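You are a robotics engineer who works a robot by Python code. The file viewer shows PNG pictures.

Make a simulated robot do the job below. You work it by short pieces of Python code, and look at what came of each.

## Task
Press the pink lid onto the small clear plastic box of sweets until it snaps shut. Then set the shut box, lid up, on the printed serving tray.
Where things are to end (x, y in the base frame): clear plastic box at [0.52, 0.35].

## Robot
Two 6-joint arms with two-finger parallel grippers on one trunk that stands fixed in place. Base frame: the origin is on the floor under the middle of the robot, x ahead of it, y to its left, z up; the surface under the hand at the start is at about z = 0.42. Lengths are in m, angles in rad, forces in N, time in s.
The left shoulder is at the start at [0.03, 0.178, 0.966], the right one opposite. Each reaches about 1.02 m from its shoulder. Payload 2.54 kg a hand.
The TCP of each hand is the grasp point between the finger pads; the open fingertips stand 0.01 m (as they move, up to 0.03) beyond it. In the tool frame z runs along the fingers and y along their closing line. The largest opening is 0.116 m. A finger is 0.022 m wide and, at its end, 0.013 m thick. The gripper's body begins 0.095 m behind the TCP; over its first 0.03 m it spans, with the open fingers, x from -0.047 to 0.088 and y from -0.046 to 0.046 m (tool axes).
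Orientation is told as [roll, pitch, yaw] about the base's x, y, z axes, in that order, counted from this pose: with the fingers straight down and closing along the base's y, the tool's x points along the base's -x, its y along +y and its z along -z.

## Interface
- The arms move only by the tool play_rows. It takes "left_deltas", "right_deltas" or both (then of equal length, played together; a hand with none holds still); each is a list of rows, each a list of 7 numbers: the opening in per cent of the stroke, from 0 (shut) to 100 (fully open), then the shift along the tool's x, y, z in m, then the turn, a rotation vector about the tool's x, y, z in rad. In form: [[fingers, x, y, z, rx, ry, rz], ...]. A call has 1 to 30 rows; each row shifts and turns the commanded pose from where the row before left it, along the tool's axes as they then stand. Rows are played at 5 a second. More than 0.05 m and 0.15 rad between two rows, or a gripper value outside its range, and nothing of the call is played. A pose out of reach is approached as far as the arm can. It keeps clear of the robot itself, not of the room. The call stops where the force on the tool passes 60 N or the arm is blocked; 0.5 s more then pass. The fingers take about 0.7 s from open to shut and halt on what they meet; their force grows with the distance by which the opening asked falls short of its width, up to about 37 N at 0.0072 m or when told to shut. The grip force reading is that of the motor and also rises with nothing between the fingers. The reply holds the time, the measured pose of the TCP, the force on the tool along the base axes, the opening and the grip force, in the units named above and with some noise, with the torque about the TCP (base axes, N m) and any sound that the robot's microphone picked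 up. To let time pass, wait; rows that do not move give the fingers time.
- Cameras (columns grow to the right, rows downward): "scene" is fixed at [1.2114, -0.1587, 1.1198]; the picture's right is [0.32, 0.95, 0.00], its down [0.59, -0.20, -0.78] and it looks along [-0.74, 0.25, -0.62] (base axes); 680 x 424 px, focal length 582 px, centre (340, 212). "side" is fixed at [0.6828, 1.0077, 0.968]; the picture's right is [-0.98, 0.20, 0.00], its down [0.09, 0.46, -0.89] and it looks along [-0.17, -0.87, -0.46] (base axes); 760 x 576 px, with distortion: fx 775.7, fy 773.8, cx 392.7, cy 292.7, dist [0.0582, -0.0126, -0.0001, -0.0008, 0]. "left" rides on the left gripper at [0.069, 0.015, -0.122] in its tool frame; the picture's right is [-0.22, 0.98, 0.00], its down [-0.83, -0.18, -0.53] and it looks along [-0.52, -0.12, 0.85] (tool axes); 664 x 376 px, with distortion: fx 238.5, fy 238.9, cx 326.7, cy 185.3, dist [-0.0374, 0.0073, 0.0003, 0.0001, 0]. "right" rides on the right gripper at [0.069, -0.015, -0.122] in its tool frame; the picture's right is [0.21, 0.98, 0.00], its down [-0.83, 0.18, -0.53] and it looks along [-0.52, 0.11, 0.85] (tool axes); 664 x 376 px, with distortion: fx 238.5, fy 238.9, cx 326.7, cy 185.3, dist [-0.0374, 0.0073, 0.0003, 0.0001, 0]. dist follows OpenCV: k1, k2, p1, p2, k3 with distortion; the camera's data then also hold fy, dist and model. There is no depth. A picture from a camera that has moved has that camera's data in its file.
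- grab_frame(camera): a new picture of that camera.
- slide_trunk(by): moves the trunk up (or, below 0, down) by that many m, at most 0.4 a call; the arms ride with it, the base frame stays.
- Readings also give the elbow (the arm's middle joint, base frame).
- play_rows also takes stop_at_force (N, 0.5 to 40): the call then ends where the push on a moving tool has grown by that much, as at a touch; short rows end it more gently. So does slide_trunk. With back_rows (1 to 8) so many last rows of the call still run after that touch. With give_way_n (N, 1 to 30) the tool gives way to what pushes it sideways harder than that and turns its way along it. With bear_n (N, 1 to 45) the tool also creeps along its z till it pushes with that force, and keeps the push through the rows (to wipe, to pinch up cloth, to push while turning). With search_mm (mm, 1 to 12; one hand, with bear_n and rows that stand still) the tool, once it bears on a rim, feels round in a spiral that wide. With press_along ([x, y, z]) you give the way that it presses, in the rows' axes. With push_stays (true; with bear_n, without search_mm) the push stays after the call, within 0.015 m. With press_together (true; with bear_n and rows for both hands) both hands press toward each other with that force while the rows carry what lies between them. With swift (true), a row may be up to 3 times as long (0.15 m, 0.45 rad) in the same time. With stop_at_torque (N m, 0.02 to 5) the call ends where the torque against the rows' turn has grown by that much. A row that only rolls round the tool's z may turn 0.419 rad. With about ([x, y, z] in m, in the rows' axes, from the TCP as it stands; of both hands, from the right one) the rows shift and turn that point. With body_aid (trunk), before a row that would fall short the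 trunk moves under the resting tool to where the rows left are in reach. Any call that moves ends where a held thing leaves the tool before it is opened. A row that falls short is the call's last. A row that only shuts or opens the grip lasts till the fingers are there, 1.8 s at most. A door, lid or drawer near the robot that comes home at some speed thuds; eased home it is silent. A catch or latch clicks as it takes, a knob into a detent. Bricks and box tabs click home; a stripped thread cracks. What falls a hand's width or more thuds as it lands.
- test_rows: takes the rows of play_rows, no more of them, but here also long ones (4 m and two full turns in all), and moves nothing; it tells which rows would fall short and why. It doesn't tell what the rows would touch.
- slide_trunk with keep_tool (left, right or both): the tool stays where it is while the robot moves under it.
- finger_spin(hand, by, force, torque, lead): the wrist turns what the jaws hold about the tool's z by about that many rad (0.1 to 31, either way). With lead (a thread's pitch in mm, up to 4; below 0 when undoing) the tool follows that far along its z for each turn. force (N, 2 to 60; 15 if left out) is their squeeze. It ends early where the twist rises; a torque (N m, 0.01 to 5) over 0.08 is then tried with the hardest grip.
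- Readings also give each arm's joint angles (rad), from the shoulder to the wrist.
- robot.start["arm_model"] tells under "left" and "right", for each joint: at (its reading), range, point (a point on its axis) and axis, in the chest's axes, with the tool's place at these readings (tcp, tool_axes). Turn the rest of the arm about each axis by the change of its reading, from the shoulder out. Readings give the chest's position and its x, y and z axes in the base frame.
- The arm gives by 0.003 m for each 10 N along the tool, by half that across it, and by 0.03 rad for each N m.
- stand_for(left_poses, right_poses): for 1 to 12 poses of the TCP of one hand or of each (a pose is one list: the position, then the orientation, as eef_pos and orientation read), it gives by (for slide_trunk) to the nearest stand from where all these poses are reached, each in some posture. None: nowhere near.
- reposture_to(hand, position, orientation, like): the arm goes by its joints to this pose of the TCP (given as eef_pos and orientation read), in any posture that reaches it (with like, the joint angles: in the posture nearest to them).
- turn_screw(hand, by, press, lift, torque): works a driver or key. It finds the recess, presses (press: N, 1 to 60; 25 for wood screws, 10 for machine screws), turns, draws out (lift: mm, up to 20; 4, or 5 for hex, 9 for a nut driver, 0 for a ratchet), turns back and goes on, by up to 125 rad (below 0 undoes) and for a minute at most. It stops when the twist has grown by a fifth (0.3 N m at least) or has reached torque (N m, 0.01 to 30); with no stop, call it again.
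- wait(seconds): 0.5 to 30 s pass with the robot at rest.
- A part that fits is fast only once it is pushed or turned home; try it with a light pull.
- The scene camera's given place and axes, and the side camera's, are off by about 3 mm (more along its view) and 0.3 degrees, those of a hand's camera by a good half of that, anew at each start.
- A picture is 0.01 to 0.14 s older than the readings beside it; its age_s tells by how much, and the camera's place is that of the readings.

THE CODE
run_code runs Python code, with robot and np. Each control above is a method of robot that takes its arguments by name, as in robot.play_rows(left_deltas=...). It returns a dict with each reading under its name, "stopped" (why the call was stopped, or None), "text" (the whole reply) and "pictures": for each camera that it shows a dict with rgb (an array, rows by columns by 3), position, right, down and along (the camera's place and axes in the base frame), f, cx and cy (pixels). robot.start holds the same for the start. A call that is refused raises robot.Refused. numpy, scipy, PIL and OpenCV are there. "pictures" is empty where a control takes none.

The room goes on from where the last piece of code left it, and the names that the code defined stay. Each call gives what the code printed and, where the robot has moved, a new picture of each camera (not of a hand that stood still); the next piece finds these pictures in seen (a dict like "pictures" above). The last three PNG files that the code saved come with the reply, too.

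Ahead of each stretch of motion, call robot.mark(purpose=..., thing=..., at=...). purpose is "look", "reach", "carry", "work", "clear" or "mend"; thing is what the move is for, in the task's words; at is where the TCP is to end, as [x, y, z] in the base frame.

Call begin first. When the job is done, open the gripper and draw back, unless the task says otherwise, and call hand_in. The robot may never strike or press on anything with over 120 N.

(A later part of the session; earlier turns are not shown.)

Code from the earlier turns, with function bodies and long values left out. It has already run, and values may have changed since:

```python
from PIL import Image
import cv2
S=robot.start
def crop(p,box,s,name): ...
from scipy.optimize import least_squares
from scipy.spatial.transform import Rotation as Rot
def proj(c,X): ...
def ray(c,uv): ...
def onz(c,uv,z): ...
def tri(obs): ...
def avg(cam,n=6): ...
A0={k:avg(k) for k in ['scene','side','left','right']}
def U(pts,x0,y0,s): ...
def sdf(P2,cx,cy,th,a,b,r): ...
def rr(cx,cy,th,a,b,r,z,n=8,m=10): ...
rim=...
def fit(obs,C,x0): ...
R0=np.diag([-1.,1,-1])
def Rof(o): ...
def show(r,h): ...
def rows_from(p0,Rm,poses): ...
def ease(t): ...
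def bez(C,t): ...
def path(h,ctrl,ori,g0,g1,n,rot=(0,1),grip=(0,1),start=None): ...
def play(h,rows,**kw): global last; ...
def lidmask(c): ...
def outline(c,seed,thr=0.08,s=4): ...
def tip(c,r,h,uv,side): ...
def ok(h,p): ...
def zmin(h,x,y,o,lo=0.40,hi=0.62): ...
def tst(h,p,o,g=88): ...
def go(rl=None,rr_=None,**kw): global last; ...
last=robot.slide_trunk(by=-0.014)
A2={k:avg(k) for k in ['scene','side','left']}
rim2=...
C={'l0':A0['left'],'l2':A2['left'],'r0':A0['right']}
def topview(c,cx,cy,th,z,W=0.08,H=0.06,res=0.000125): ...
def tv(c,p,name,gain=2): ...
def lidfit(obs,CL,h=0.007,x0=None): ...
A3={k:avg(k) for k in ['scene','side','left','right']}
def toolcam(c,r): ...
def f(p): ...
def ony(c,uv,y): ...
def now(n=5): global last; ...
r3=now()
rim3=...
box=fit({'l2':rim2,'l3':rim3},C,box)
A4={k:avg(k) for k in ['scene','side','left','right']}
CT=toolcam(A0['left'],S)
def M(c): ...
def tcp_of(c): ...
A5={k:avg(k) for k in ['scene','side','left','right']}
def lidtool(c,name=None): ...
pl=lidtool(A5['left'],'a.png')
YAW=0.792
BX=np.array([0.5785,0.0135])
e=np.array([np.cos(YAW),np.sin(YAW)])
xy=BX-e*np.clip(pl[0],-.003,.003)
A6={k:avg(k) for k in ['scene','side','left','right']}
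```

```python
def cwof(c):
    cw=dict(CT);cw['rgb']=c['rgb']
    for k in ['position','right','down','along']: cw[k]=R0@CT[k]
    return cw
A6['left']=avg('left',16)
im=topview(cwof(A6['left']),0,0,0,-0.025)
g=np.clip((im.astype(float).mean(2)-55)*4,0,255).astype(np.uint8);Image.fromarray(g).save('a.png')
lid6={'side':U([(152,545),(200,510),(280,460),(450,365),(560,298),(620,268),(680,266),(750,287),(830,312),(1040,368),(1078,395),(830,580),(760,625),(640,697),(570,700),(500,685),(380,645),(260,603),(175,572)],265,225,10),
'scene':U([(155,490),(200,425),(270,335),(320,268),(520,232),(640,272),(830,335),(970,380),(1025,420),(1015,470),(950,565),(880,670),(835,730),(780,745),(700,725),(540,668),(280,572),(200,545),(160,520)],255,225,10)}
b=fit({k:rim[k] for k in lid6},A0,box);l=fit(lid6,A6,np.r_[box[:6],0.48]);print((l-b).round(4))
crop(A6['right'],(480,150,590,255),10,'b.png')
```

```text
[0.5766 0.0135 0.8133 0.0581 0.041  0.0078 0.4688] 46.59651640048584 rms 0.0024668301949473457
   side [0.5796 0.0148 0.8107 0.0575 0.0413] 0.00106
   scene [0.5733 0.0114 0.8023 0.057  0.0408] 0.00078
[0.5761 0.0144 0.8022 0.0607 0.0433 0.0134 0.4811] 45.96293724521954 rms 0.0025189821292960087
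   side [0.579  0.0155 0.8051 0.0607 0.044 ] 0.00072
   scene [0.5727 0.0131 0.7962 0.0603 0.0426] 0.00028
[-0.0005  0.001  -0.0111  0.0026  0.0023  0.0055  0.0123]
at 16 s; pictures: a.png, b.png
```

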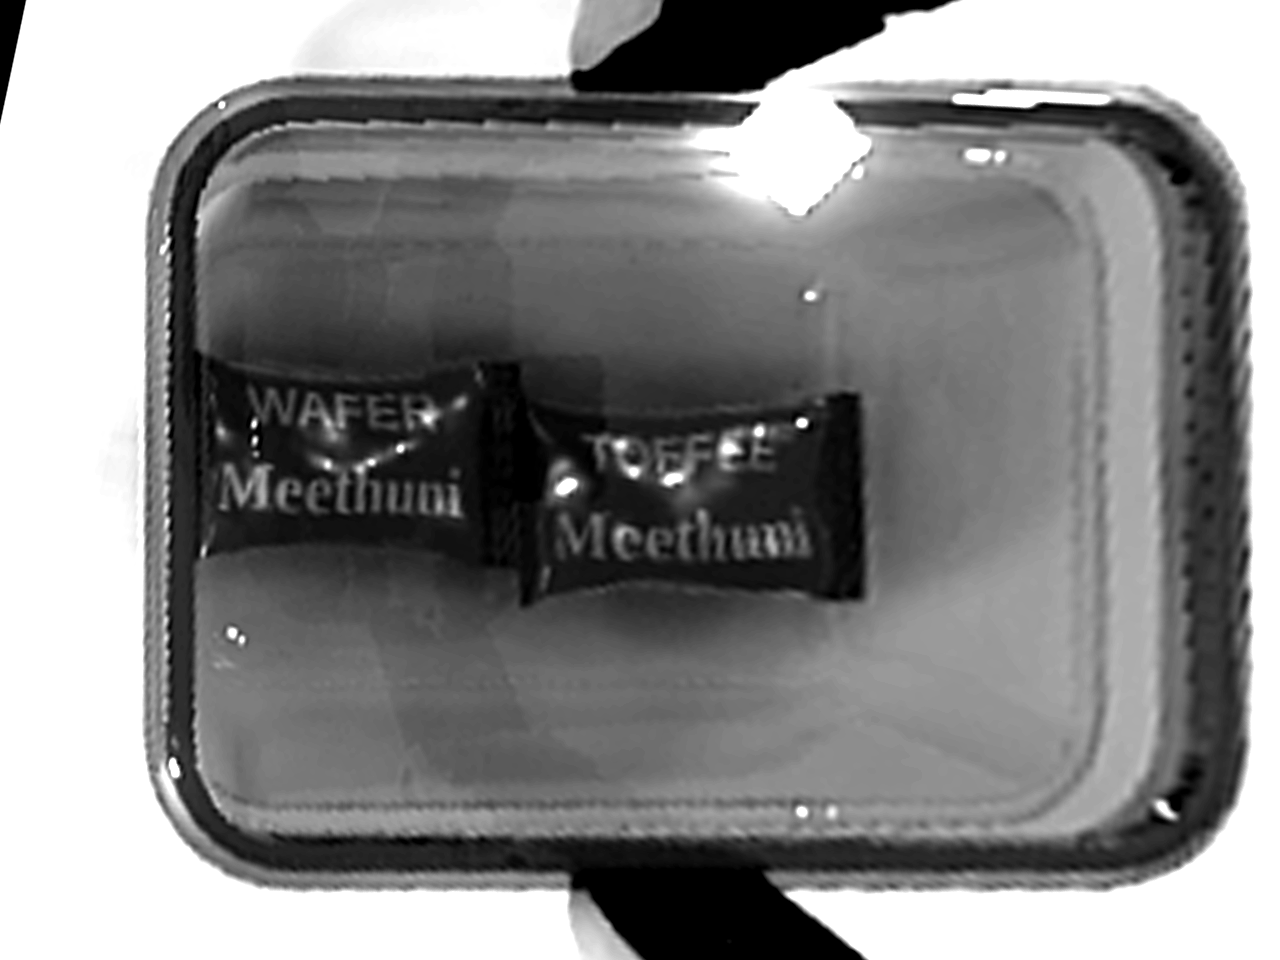

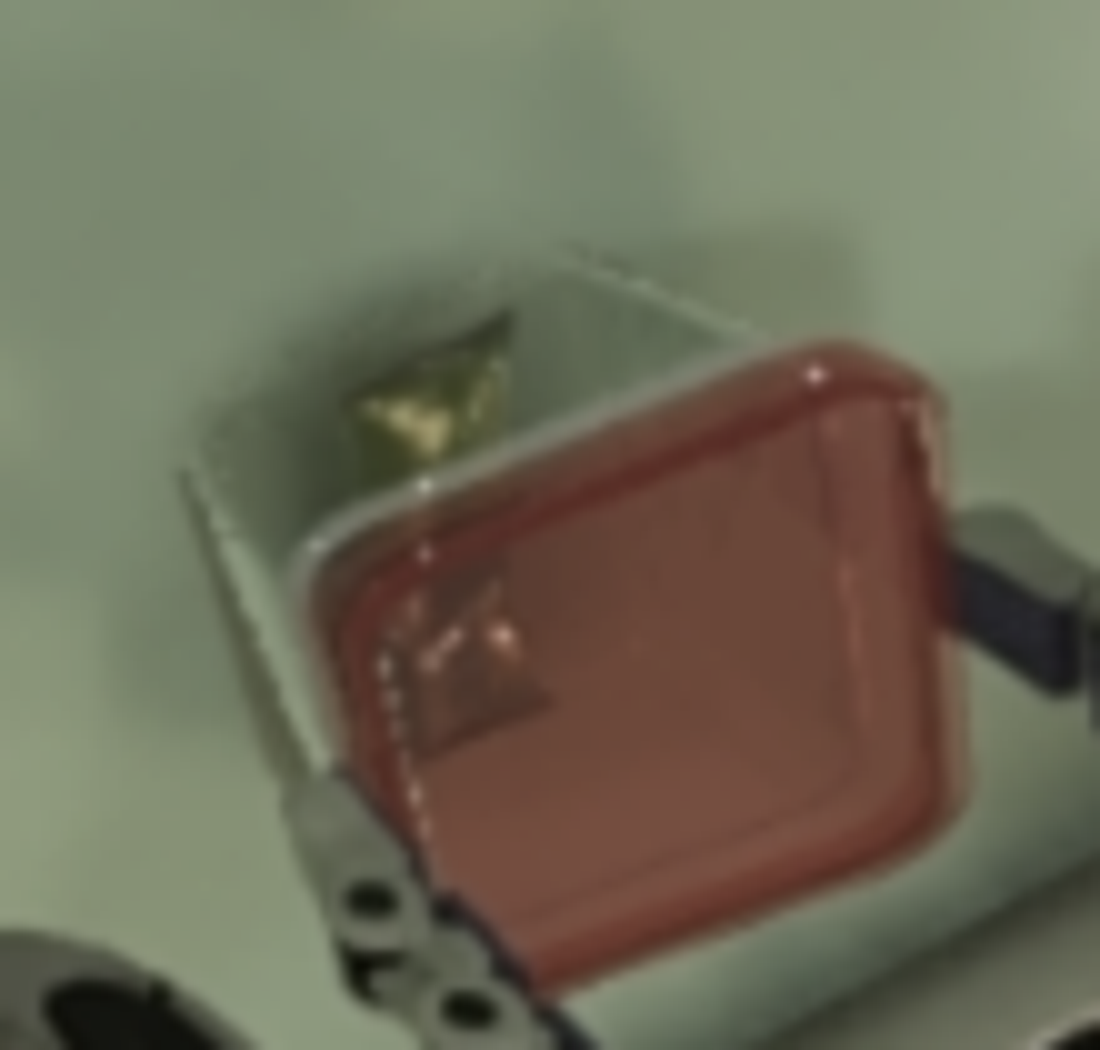

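```python
robot.mark(purpose='carry',thing='pink lid',at=[0.5808,0.0133,0.482])
rows=[[72,0,-0.0021,0.0005,-0.004,0,-0.007],[72,0,0,0.0015,0,0,0]]+[[72,0,0,0.002,0,0,0]]*8
go(rows,stop_at_force=5)
def look(tag=None):
    A={k:avg(k) for k in ['scene','side','left','right']}
    print([x.round(4) for x in tcp_of(A['left'])])
    crop(A['side'],(265,225,390,335),10,'b.png')
    crop(A['scene'],(255,225,375,330),10,'c.png')
    return A
A7=look();lidtool(A7['left'])
im=topview(cwof(A7['left']),0,0,0,-0.015)
g=np.clip((im.astype(float).mean(2)-55)*4,0,255).astype(np.uint8);Image.fromarray(g).save('a.png')
```

```text
t 17.9 stopped stopped in row 7 (left hand): the force on the tool changed by as much as was asked; the commanded pose now lies on the row's line, as far along as the tool got
  eef_pos [0.5796, 0.0128, 0.4863]
  orientation [0.002, -0.003, 0.794]
  contact_force [-0.2, 0.1, -1.0]
  moment [-0.04, -0.04, -0.01]
  width 0.0927
  gripper_force 30.8
  > left joints allow a turn about the tool's z of: [4.014, -1.92]
  > stopped in row 7 (left hand): the force on the tool changed by as much as was asked; the commanded pose now lies on the row's line, as far along as the tool got
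[array([0.5803, 0.0139, 0.4867]), array([ 0.0053, -0.0015,  0.7962])]
lid in tool [-0.0017  0.0011 -0.0038  0.0569  0.0418  0.0128  0.0126  0.0052] 56 0.00043
at 18 s; pictures: scene, left, side, b.png, c.png, a.png
```

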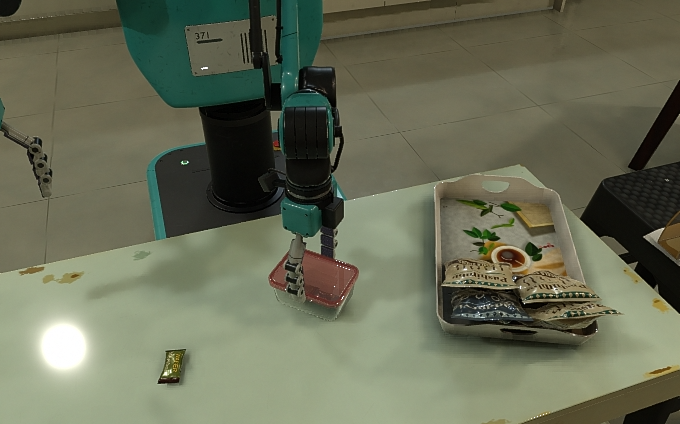

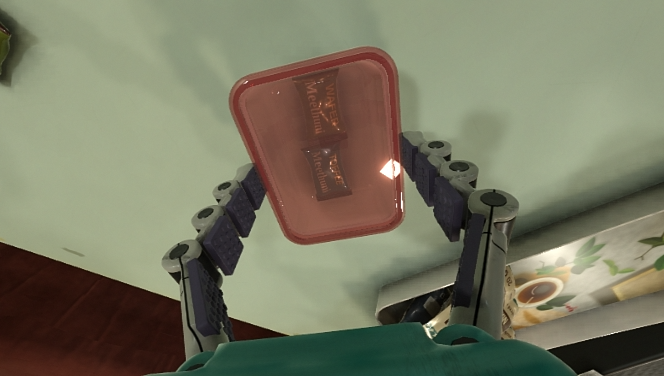

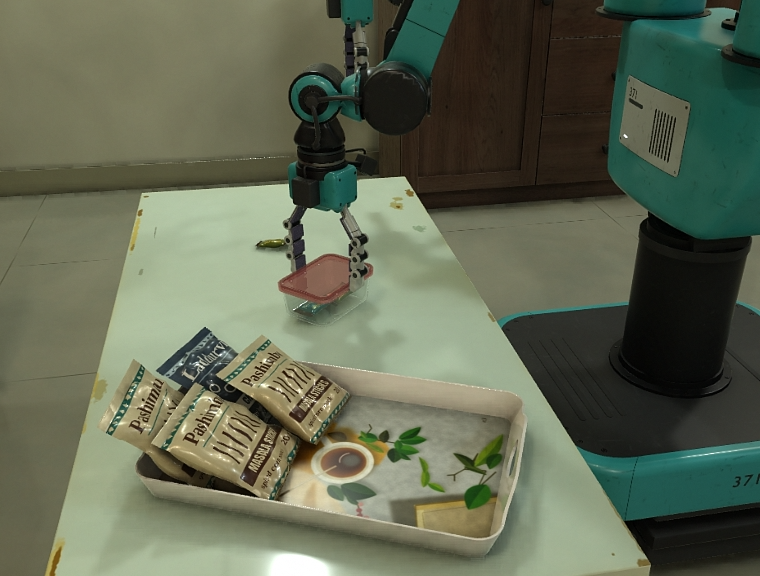

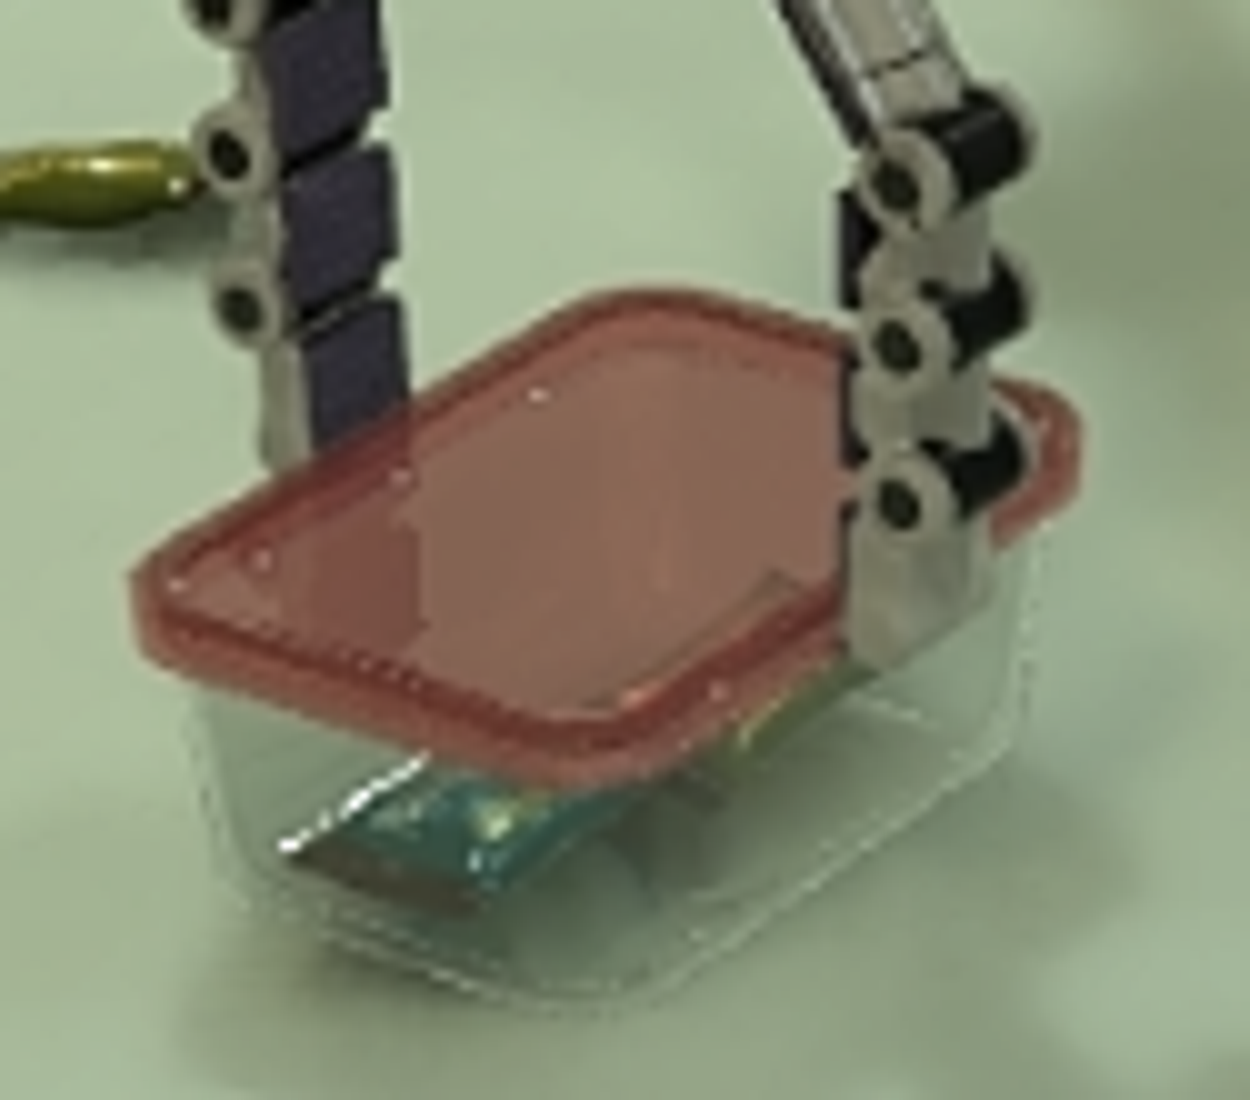

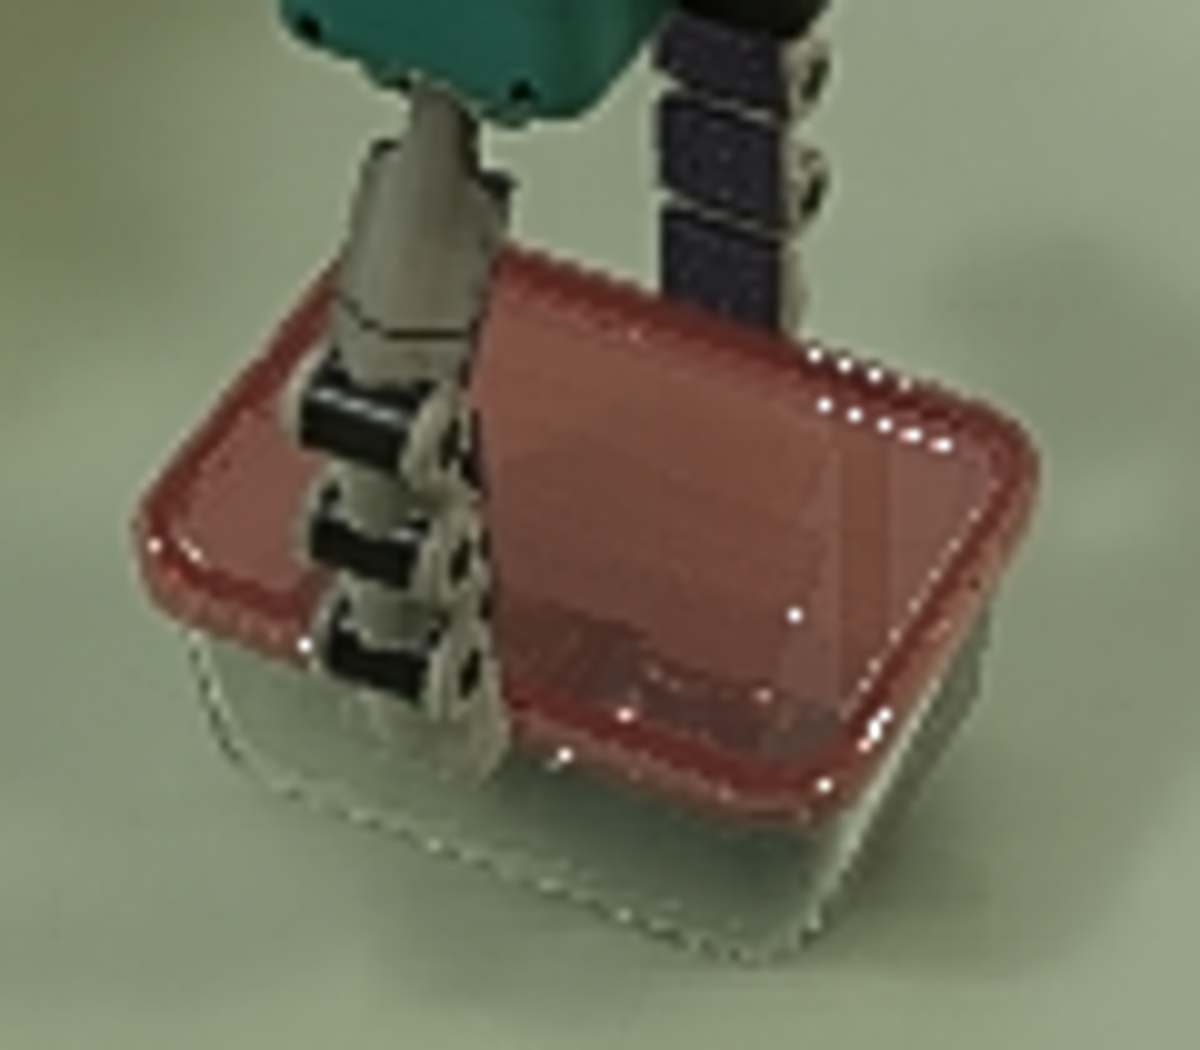

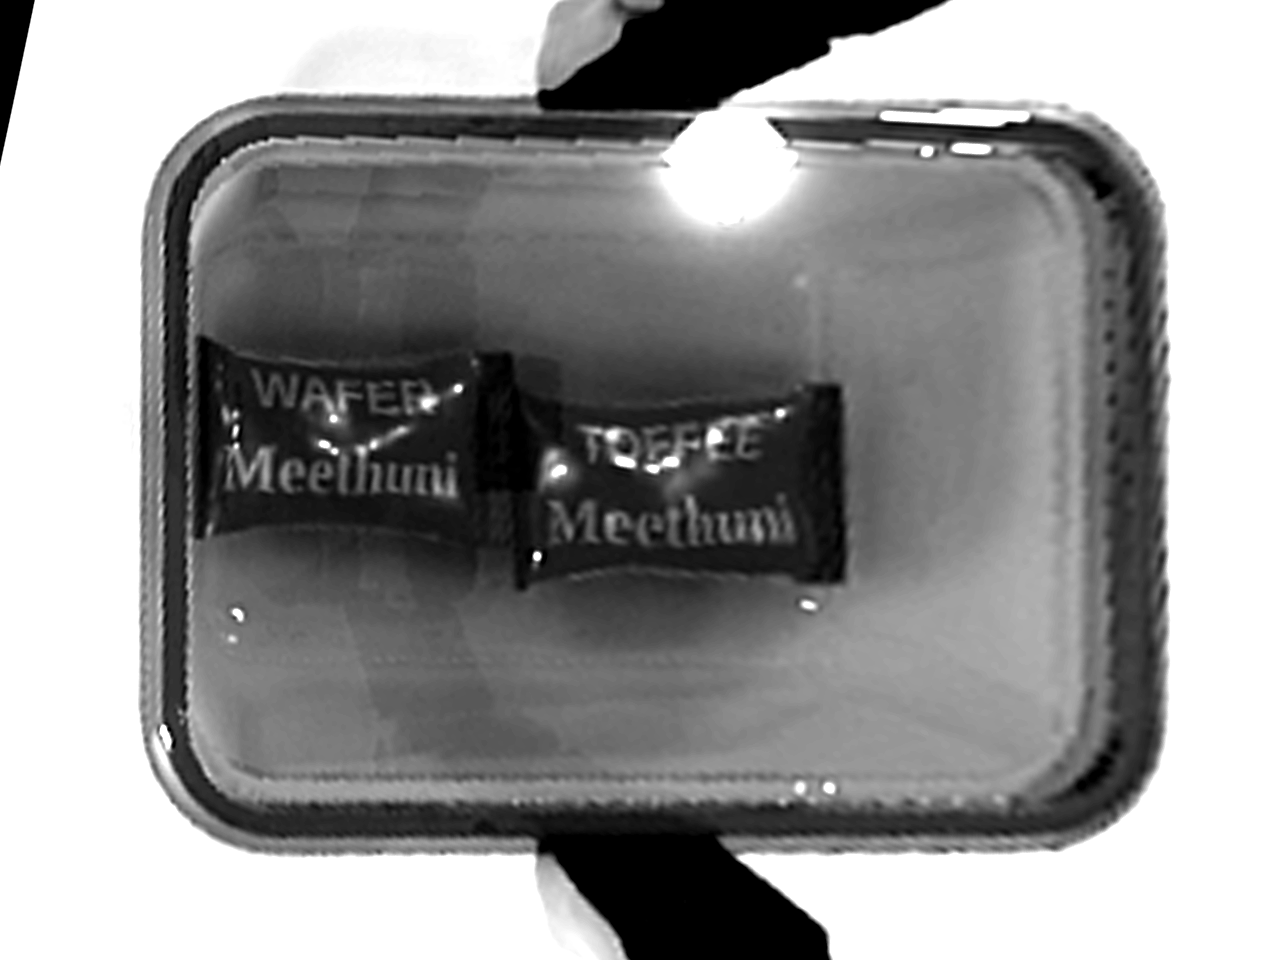

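```python
robot.mark(purpose='work',thing='pink lid',at=[0.5796,0.0128,0.481])
go([[68,0,0,0,0,0,0]]*8,bear_n=30)
A8=look();lidtool(A8['left'])
im=topview(cwof(A8['left']),0,0,0,-0.015)
g=np.clip((im.astype(float).mean(2)-55)*4,0,255).astype(np.uint8);Image.fromarray(g).save('a.png')
```

```text
t 20.4 stopped None
  eef_pos [0.5796, 0.0121, 0.4806]
  orientation [0.0, -0.005, 0.794]
  contact_force [-0.5, 1.3, 29.1]
  moment [0.03, 0.02, 0.0]
  width 0.0927
  gripper_force 32.1
  > left joints allow a turn about the tool's z of: [4.014, -1.92]
  > heard: snap
[array([0.5803, 0.0137, 0.4807]), array([ 0.0025, -0.003 ,  0.7958])]
lid in tool [ 0.      0.0009 -0.0051  0.0586  0.0421  0.0138  0.009  -0.0019] 65 0.00036
at 20 s; pictures: scene, left, side, b.png, c.png, a.png
```

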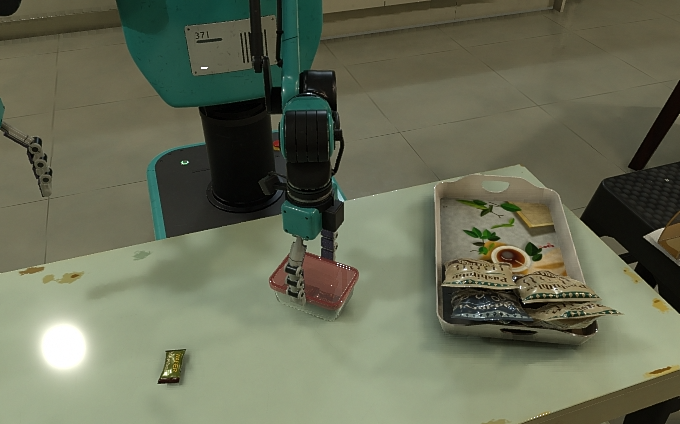

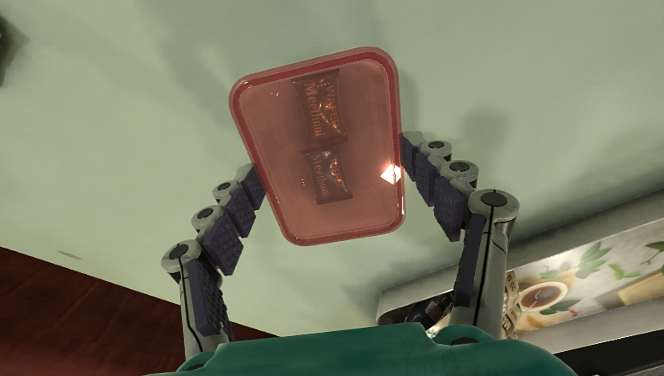

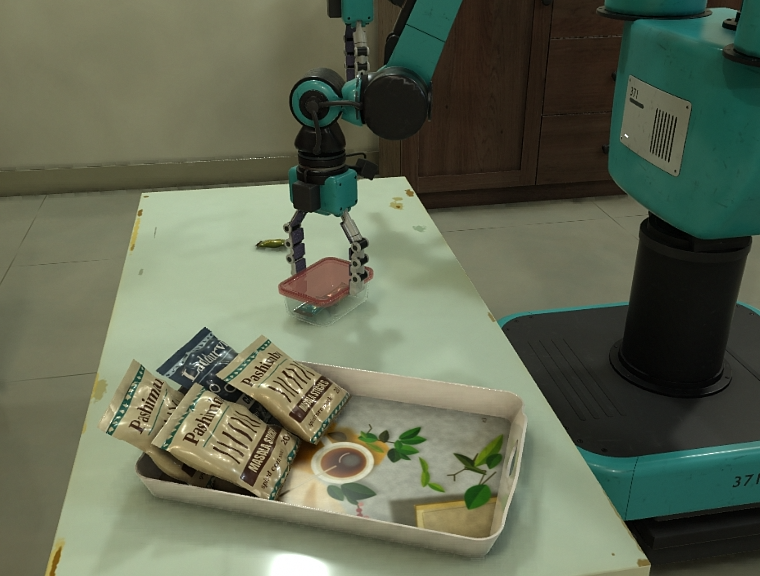

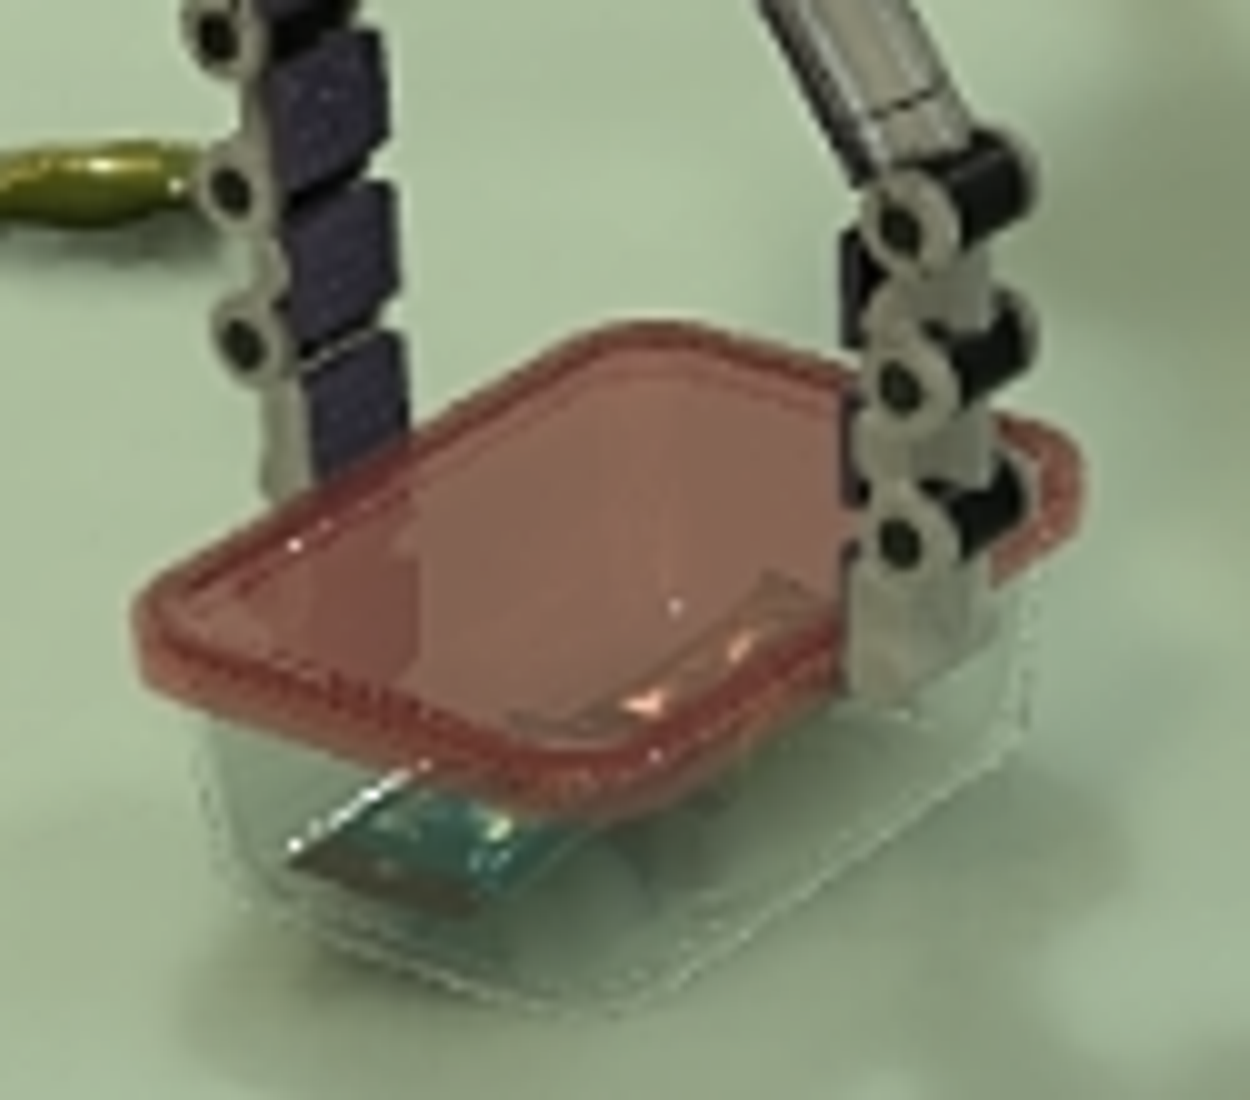

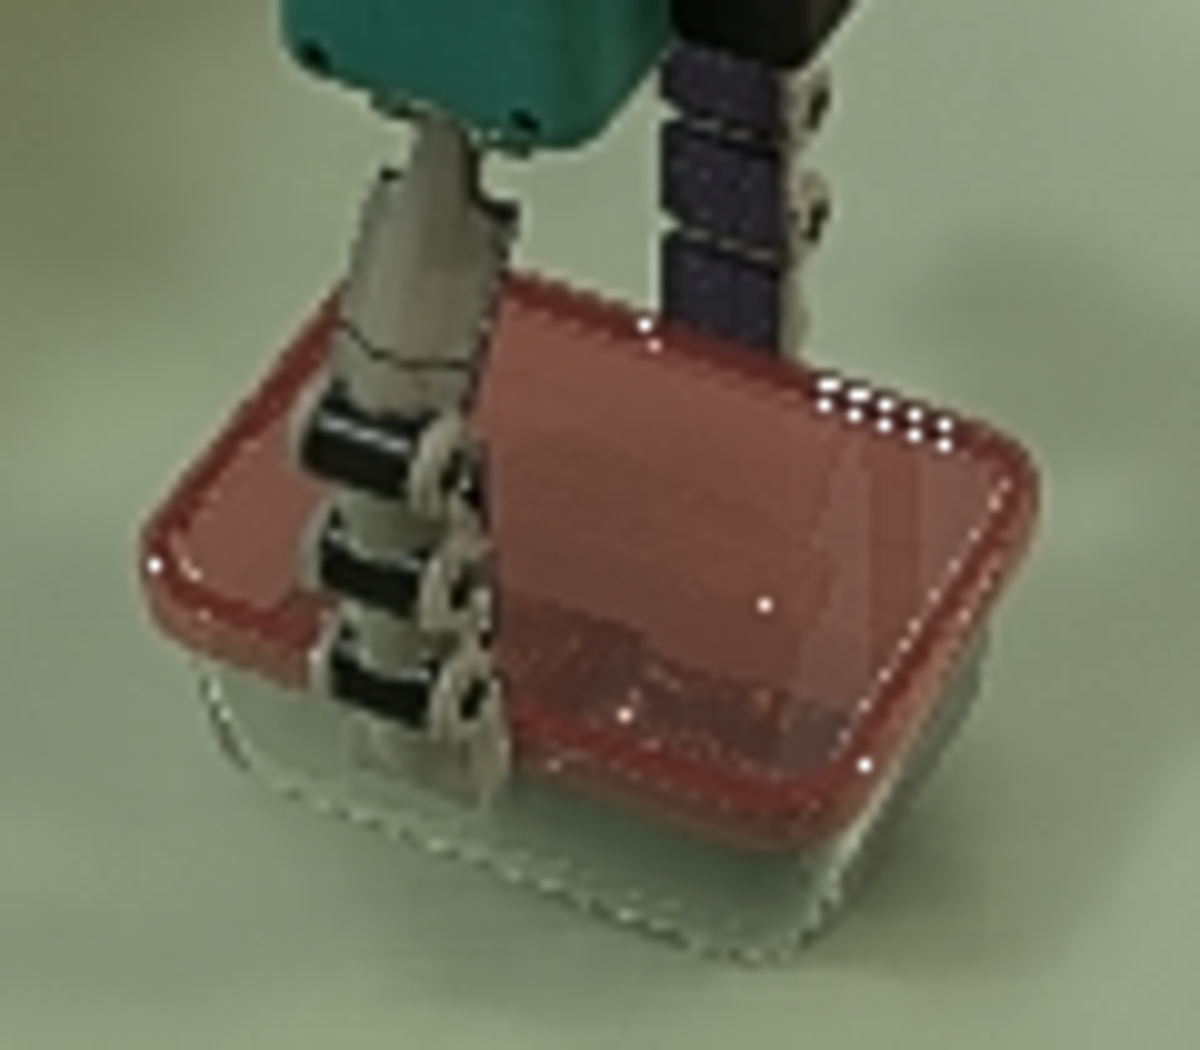

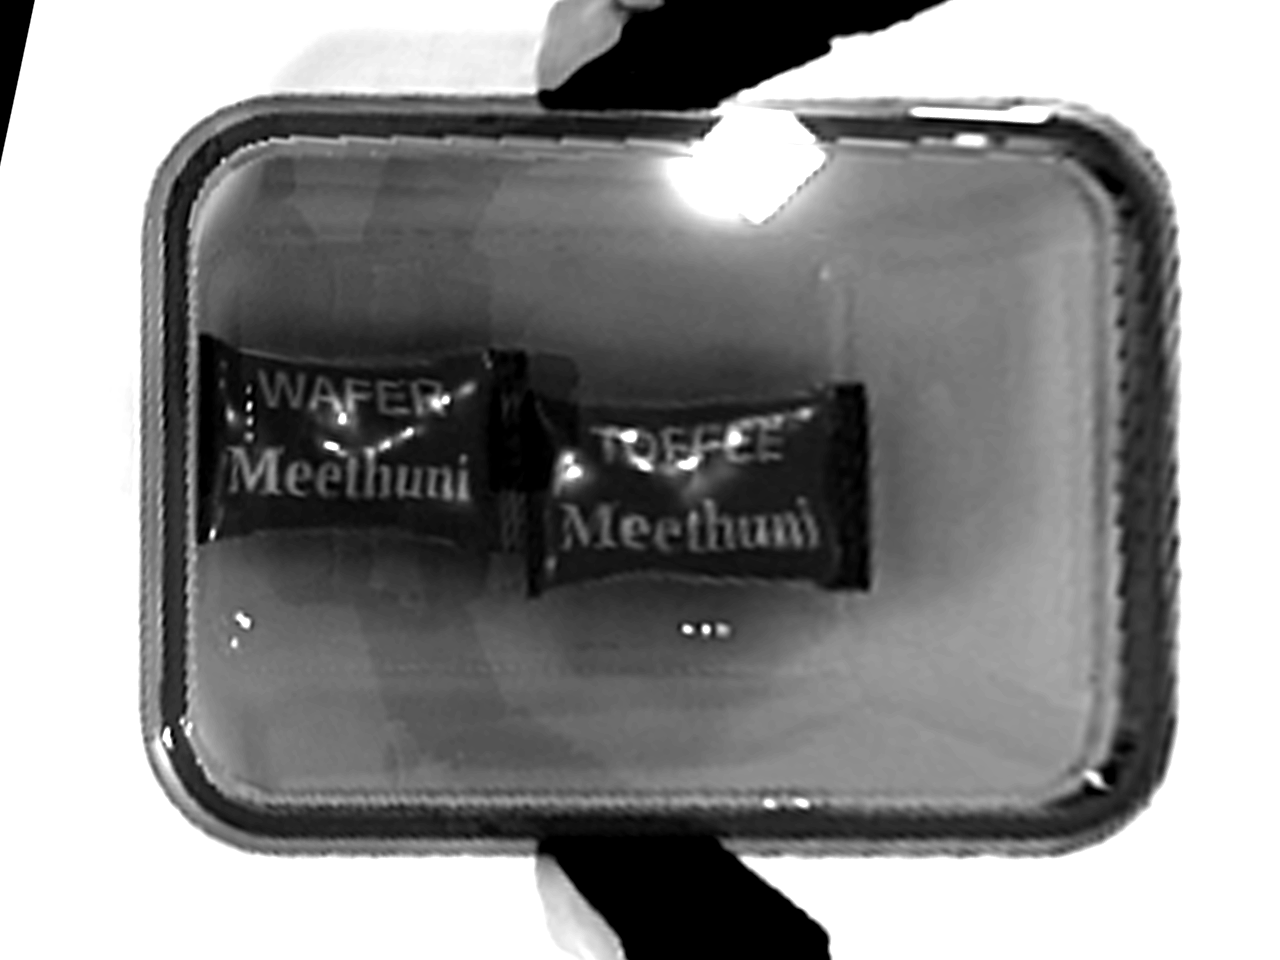

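```python
robot.mark(purpose='carry',thing='clear plastic box',at=[0.524,0.354,0.485])
go([[68,0,0,-d,0,0,0] for d in (0.002,0.004,0.005,0.005,0.004)])
A9=look();lidtool(A9['left'])
print(A9['left']['rgb'].shape, np.abs(A9['left']['rgb'][70:210,285:350].astype(float)-A8['left']['rgb'][70:210,285:350]).mean())
# tray heights
print('rim corner',tri([(A0['scene'],U([(85,100)],420,165,5)[0]),(A0['left'],U([(222,32)],285,0,4)[0]),(A0['side'],(520,396))]))
print('packet top corner',tri([(A0['scene'],U([(108,603)],420,165,5)[0]),(A0['left'],U([(55,800)],285,0,4)[0]),(A0['side'],(262,335))]))
print('packet low corner',tri([(A0['left'],U([(130,535)],285,0,4)[0]),(A0['side'],(351,395))]))
print('side rim',onz(A0['left'],U([(185,100),(140,330),(85,600),(50,800)],285,0,4),0.47))
im=cv2.resize(A0['left']['rgb'][0:260,285:500],None,fx=4,fy=4,interpolation=cv2.INTER_CUBIC)
for z,col in ((0.428,(0,0,255)),(0.475,(255,0,0))):
  for u in (proj(A0['left'],rr(0.523,0.356,-0.44,0.063,0.0463,0.016,z))+.5-[285,0])*4: cv2.circle(im,tuple(int(t) for t in u),2,col,-1)
Image.fromarray(im).save('a.png')
```

```text
t 21.7 stopped None
  eef_pos [0.5812, 0.0125, 0.4887]
  orientation [0.002, -0.003, 0.794]
  contact_force [-0.5, -0.1, -1.3]
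  moment [0.0, 0.03, 0.0]
  width 0.0927
  gripper_force 30.4
  > left joints allow a turn about the tool's z of: [4.014, -1.92]
[array([0.58  , 0.0146, 0.4893]), array([ 0.0036, -0.0032,  0.796 ])]
lid in tool [ 0.0001  0.0009 -0.0061  0.0587  0.0421  0.0138  0.0094 -0.0003] 65 0.00036
(376, 664, 3) 2.184139194139194
rim corner (array([0.39578853, 0.320304  , 0.45397522]), [array([2.4, 1.2]), array([-2.5, -1.1]), array([ 1.1, -1.6])])
packet top corner (array([0.67671317, 0.18531465, 0.48959097]), [array([2.3, 1.8]), array([-0.8, -0.5]), array([ 1.6, -1.9])])
packet low corner (array([0.58005314, 0.2450651 , 0.42610227]), [array([-0.1,  0.5]), array([0.7, 0.3])])
side rim [[0.41537258 0.30628736 0.47      ]
 [0.48491705 0.27386319 0.47      ]
 [0.58899344 0.22402902 0.47      ]
 [0.69069457 0.17822418 0.47      ]]
at 22 s; pictures: scene, left, side, b.png, c.png, a.png
```

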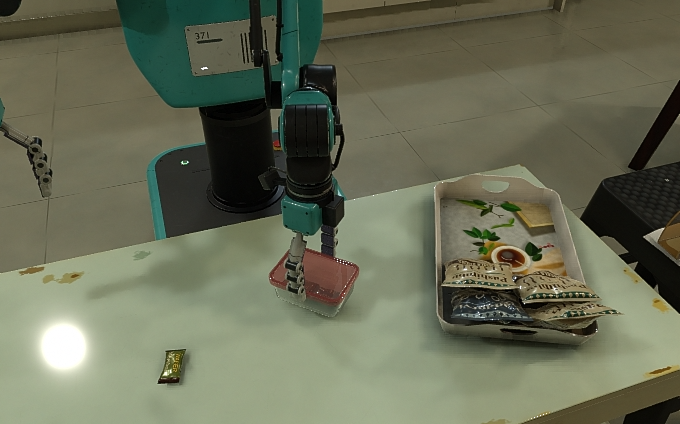

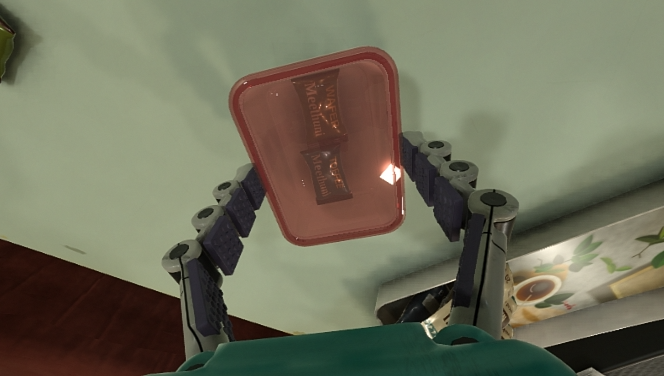

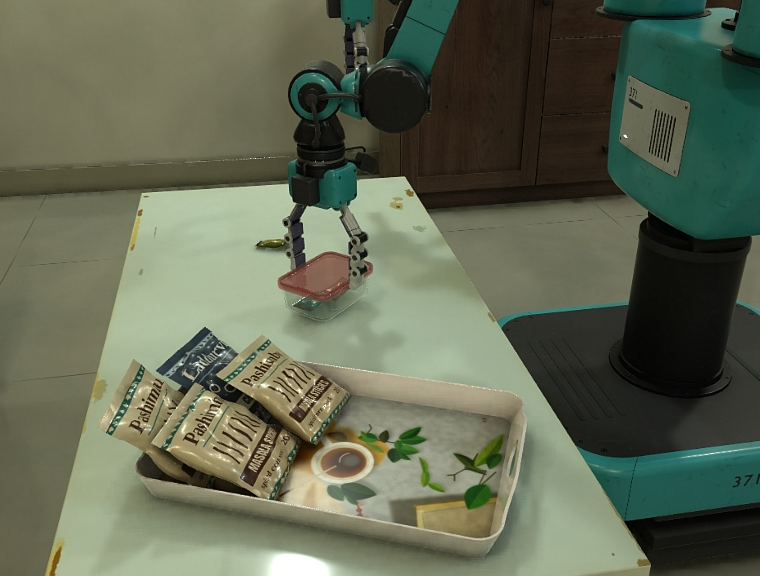

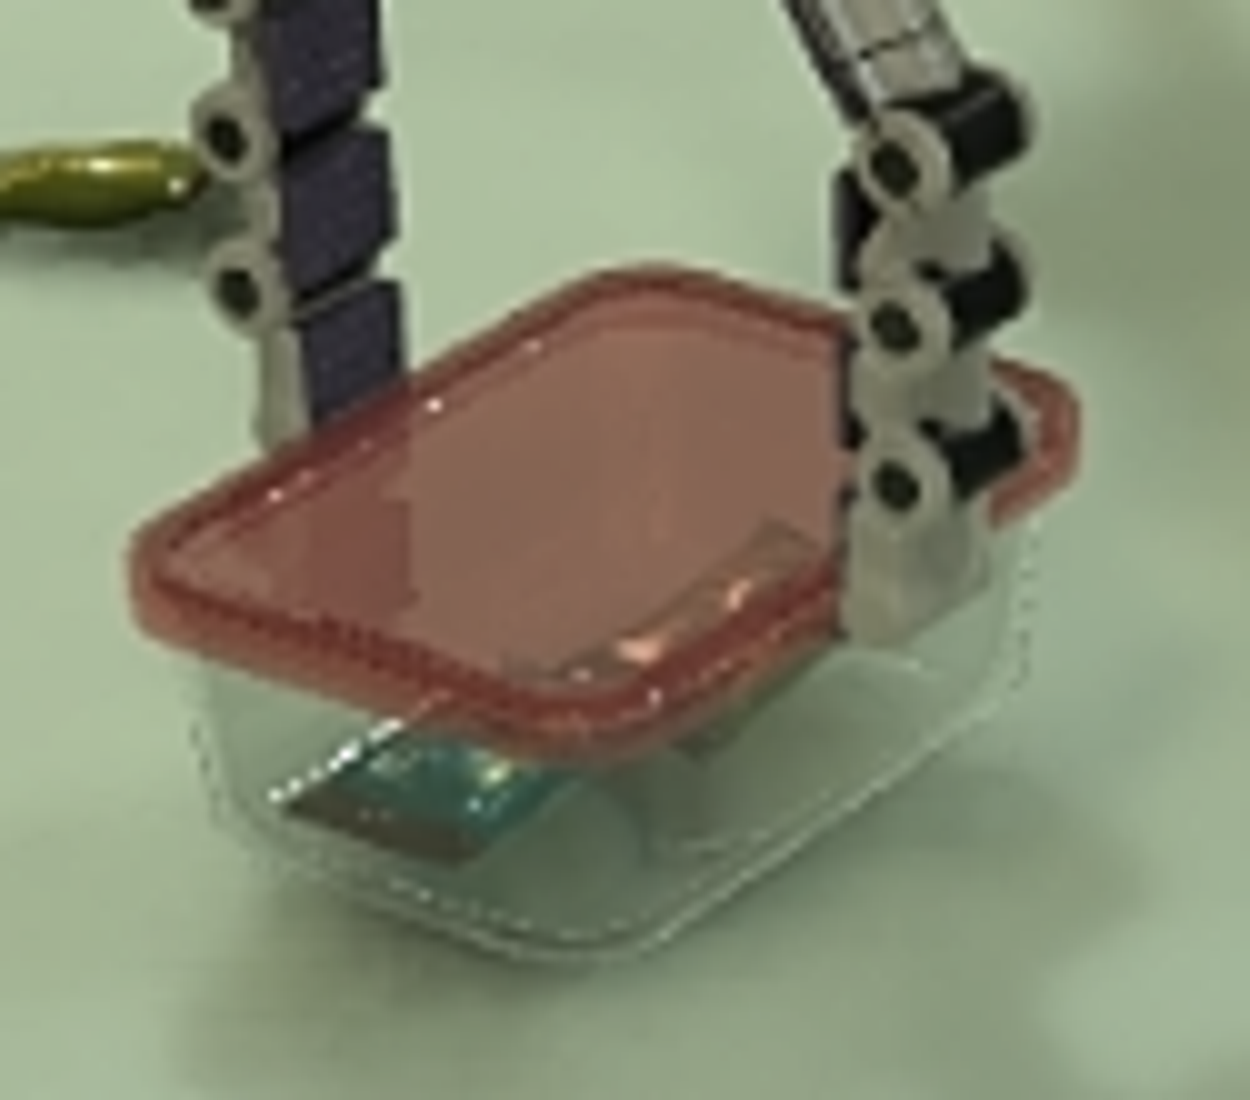

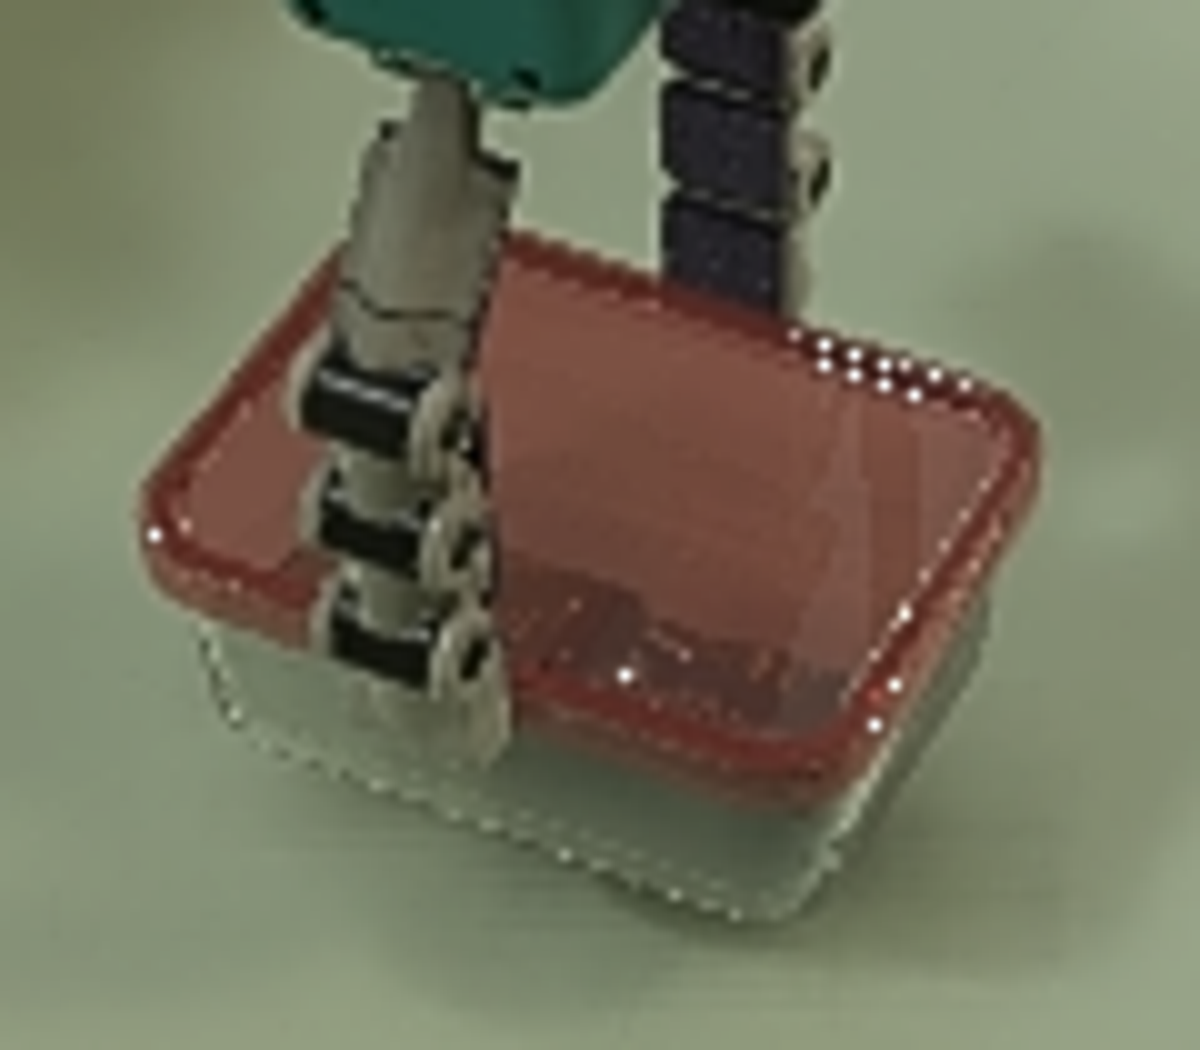

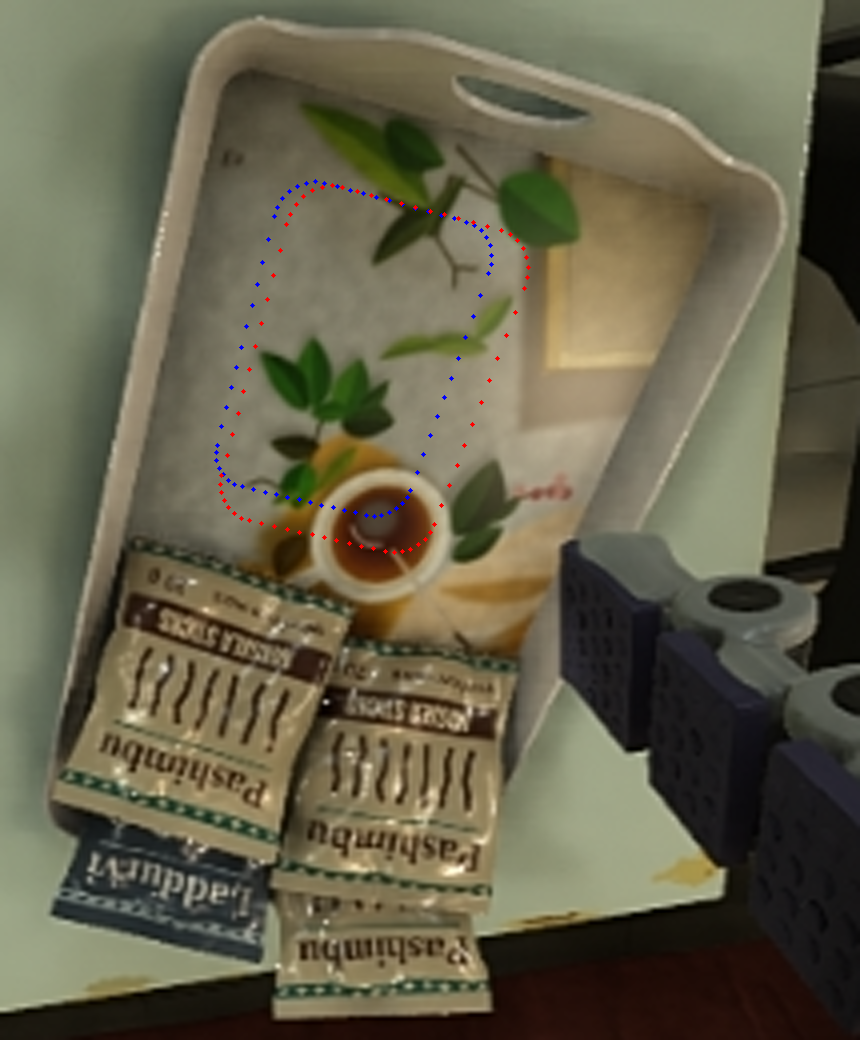

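```python
robot.mark(purpose='carry',thing='clear plastic box',at=[0.521,0.351,0.484])
ctrl=[[0.581,0.02,0.61],[0.55,0.20,0.60],[0.522,0.352,0.63],[0.521,0.351,0.57],[0.521,0.351,0.502]]
print(np.array([bez([last['left_eef_pos']]+ctrl,t) for t in np.linspace(0,1,13)]).round(3))
go(path('left',ctrl,[0.001,-0.004,1.126],68,68,19,rot=(0.15,0.7)))
A10={k:avg(k,3) for k in ['scene','side','left']}
crop(A10['side'],(300,330,560,560),5,'b.png')
crop(A10['scene'],(410,150,590,300),6,'c.png')
```

```text
[[0.581 0.012 0.489]
 [0.579 0.026 0.531]
 [0.574 0.058 0.56 ]
 [0.567 0.1   0.58 ]
 [0.558 0.148 0.592]
 [0.55  0.197 0.598]
 [0.542 0.242 0.6  ]
 [0.535 0.281 0.596]
 [0.529 0.311 0.587]
 [0.525 0.333 0.573]
 [0.522 0.345 0.553]
 [0.521 0.35  0.529]
 [0.521 0.351 0.502]]
t 25.9 stopped None
  eef_pos [0.5192, 0.3517, 0.5034]
  orientation [0.001, -0.002, 1.131]
  contact_force [-0.1, 0.6, 1.0]
  moment [0.01, 0.0, 0.0]
  width 0.0927
  gripper_force 30.7
  > left joints allow a turn about the tool's z of: [3.665, -2.094]
at 26 s; pictures: scene, left, side, b.png, c.png
```

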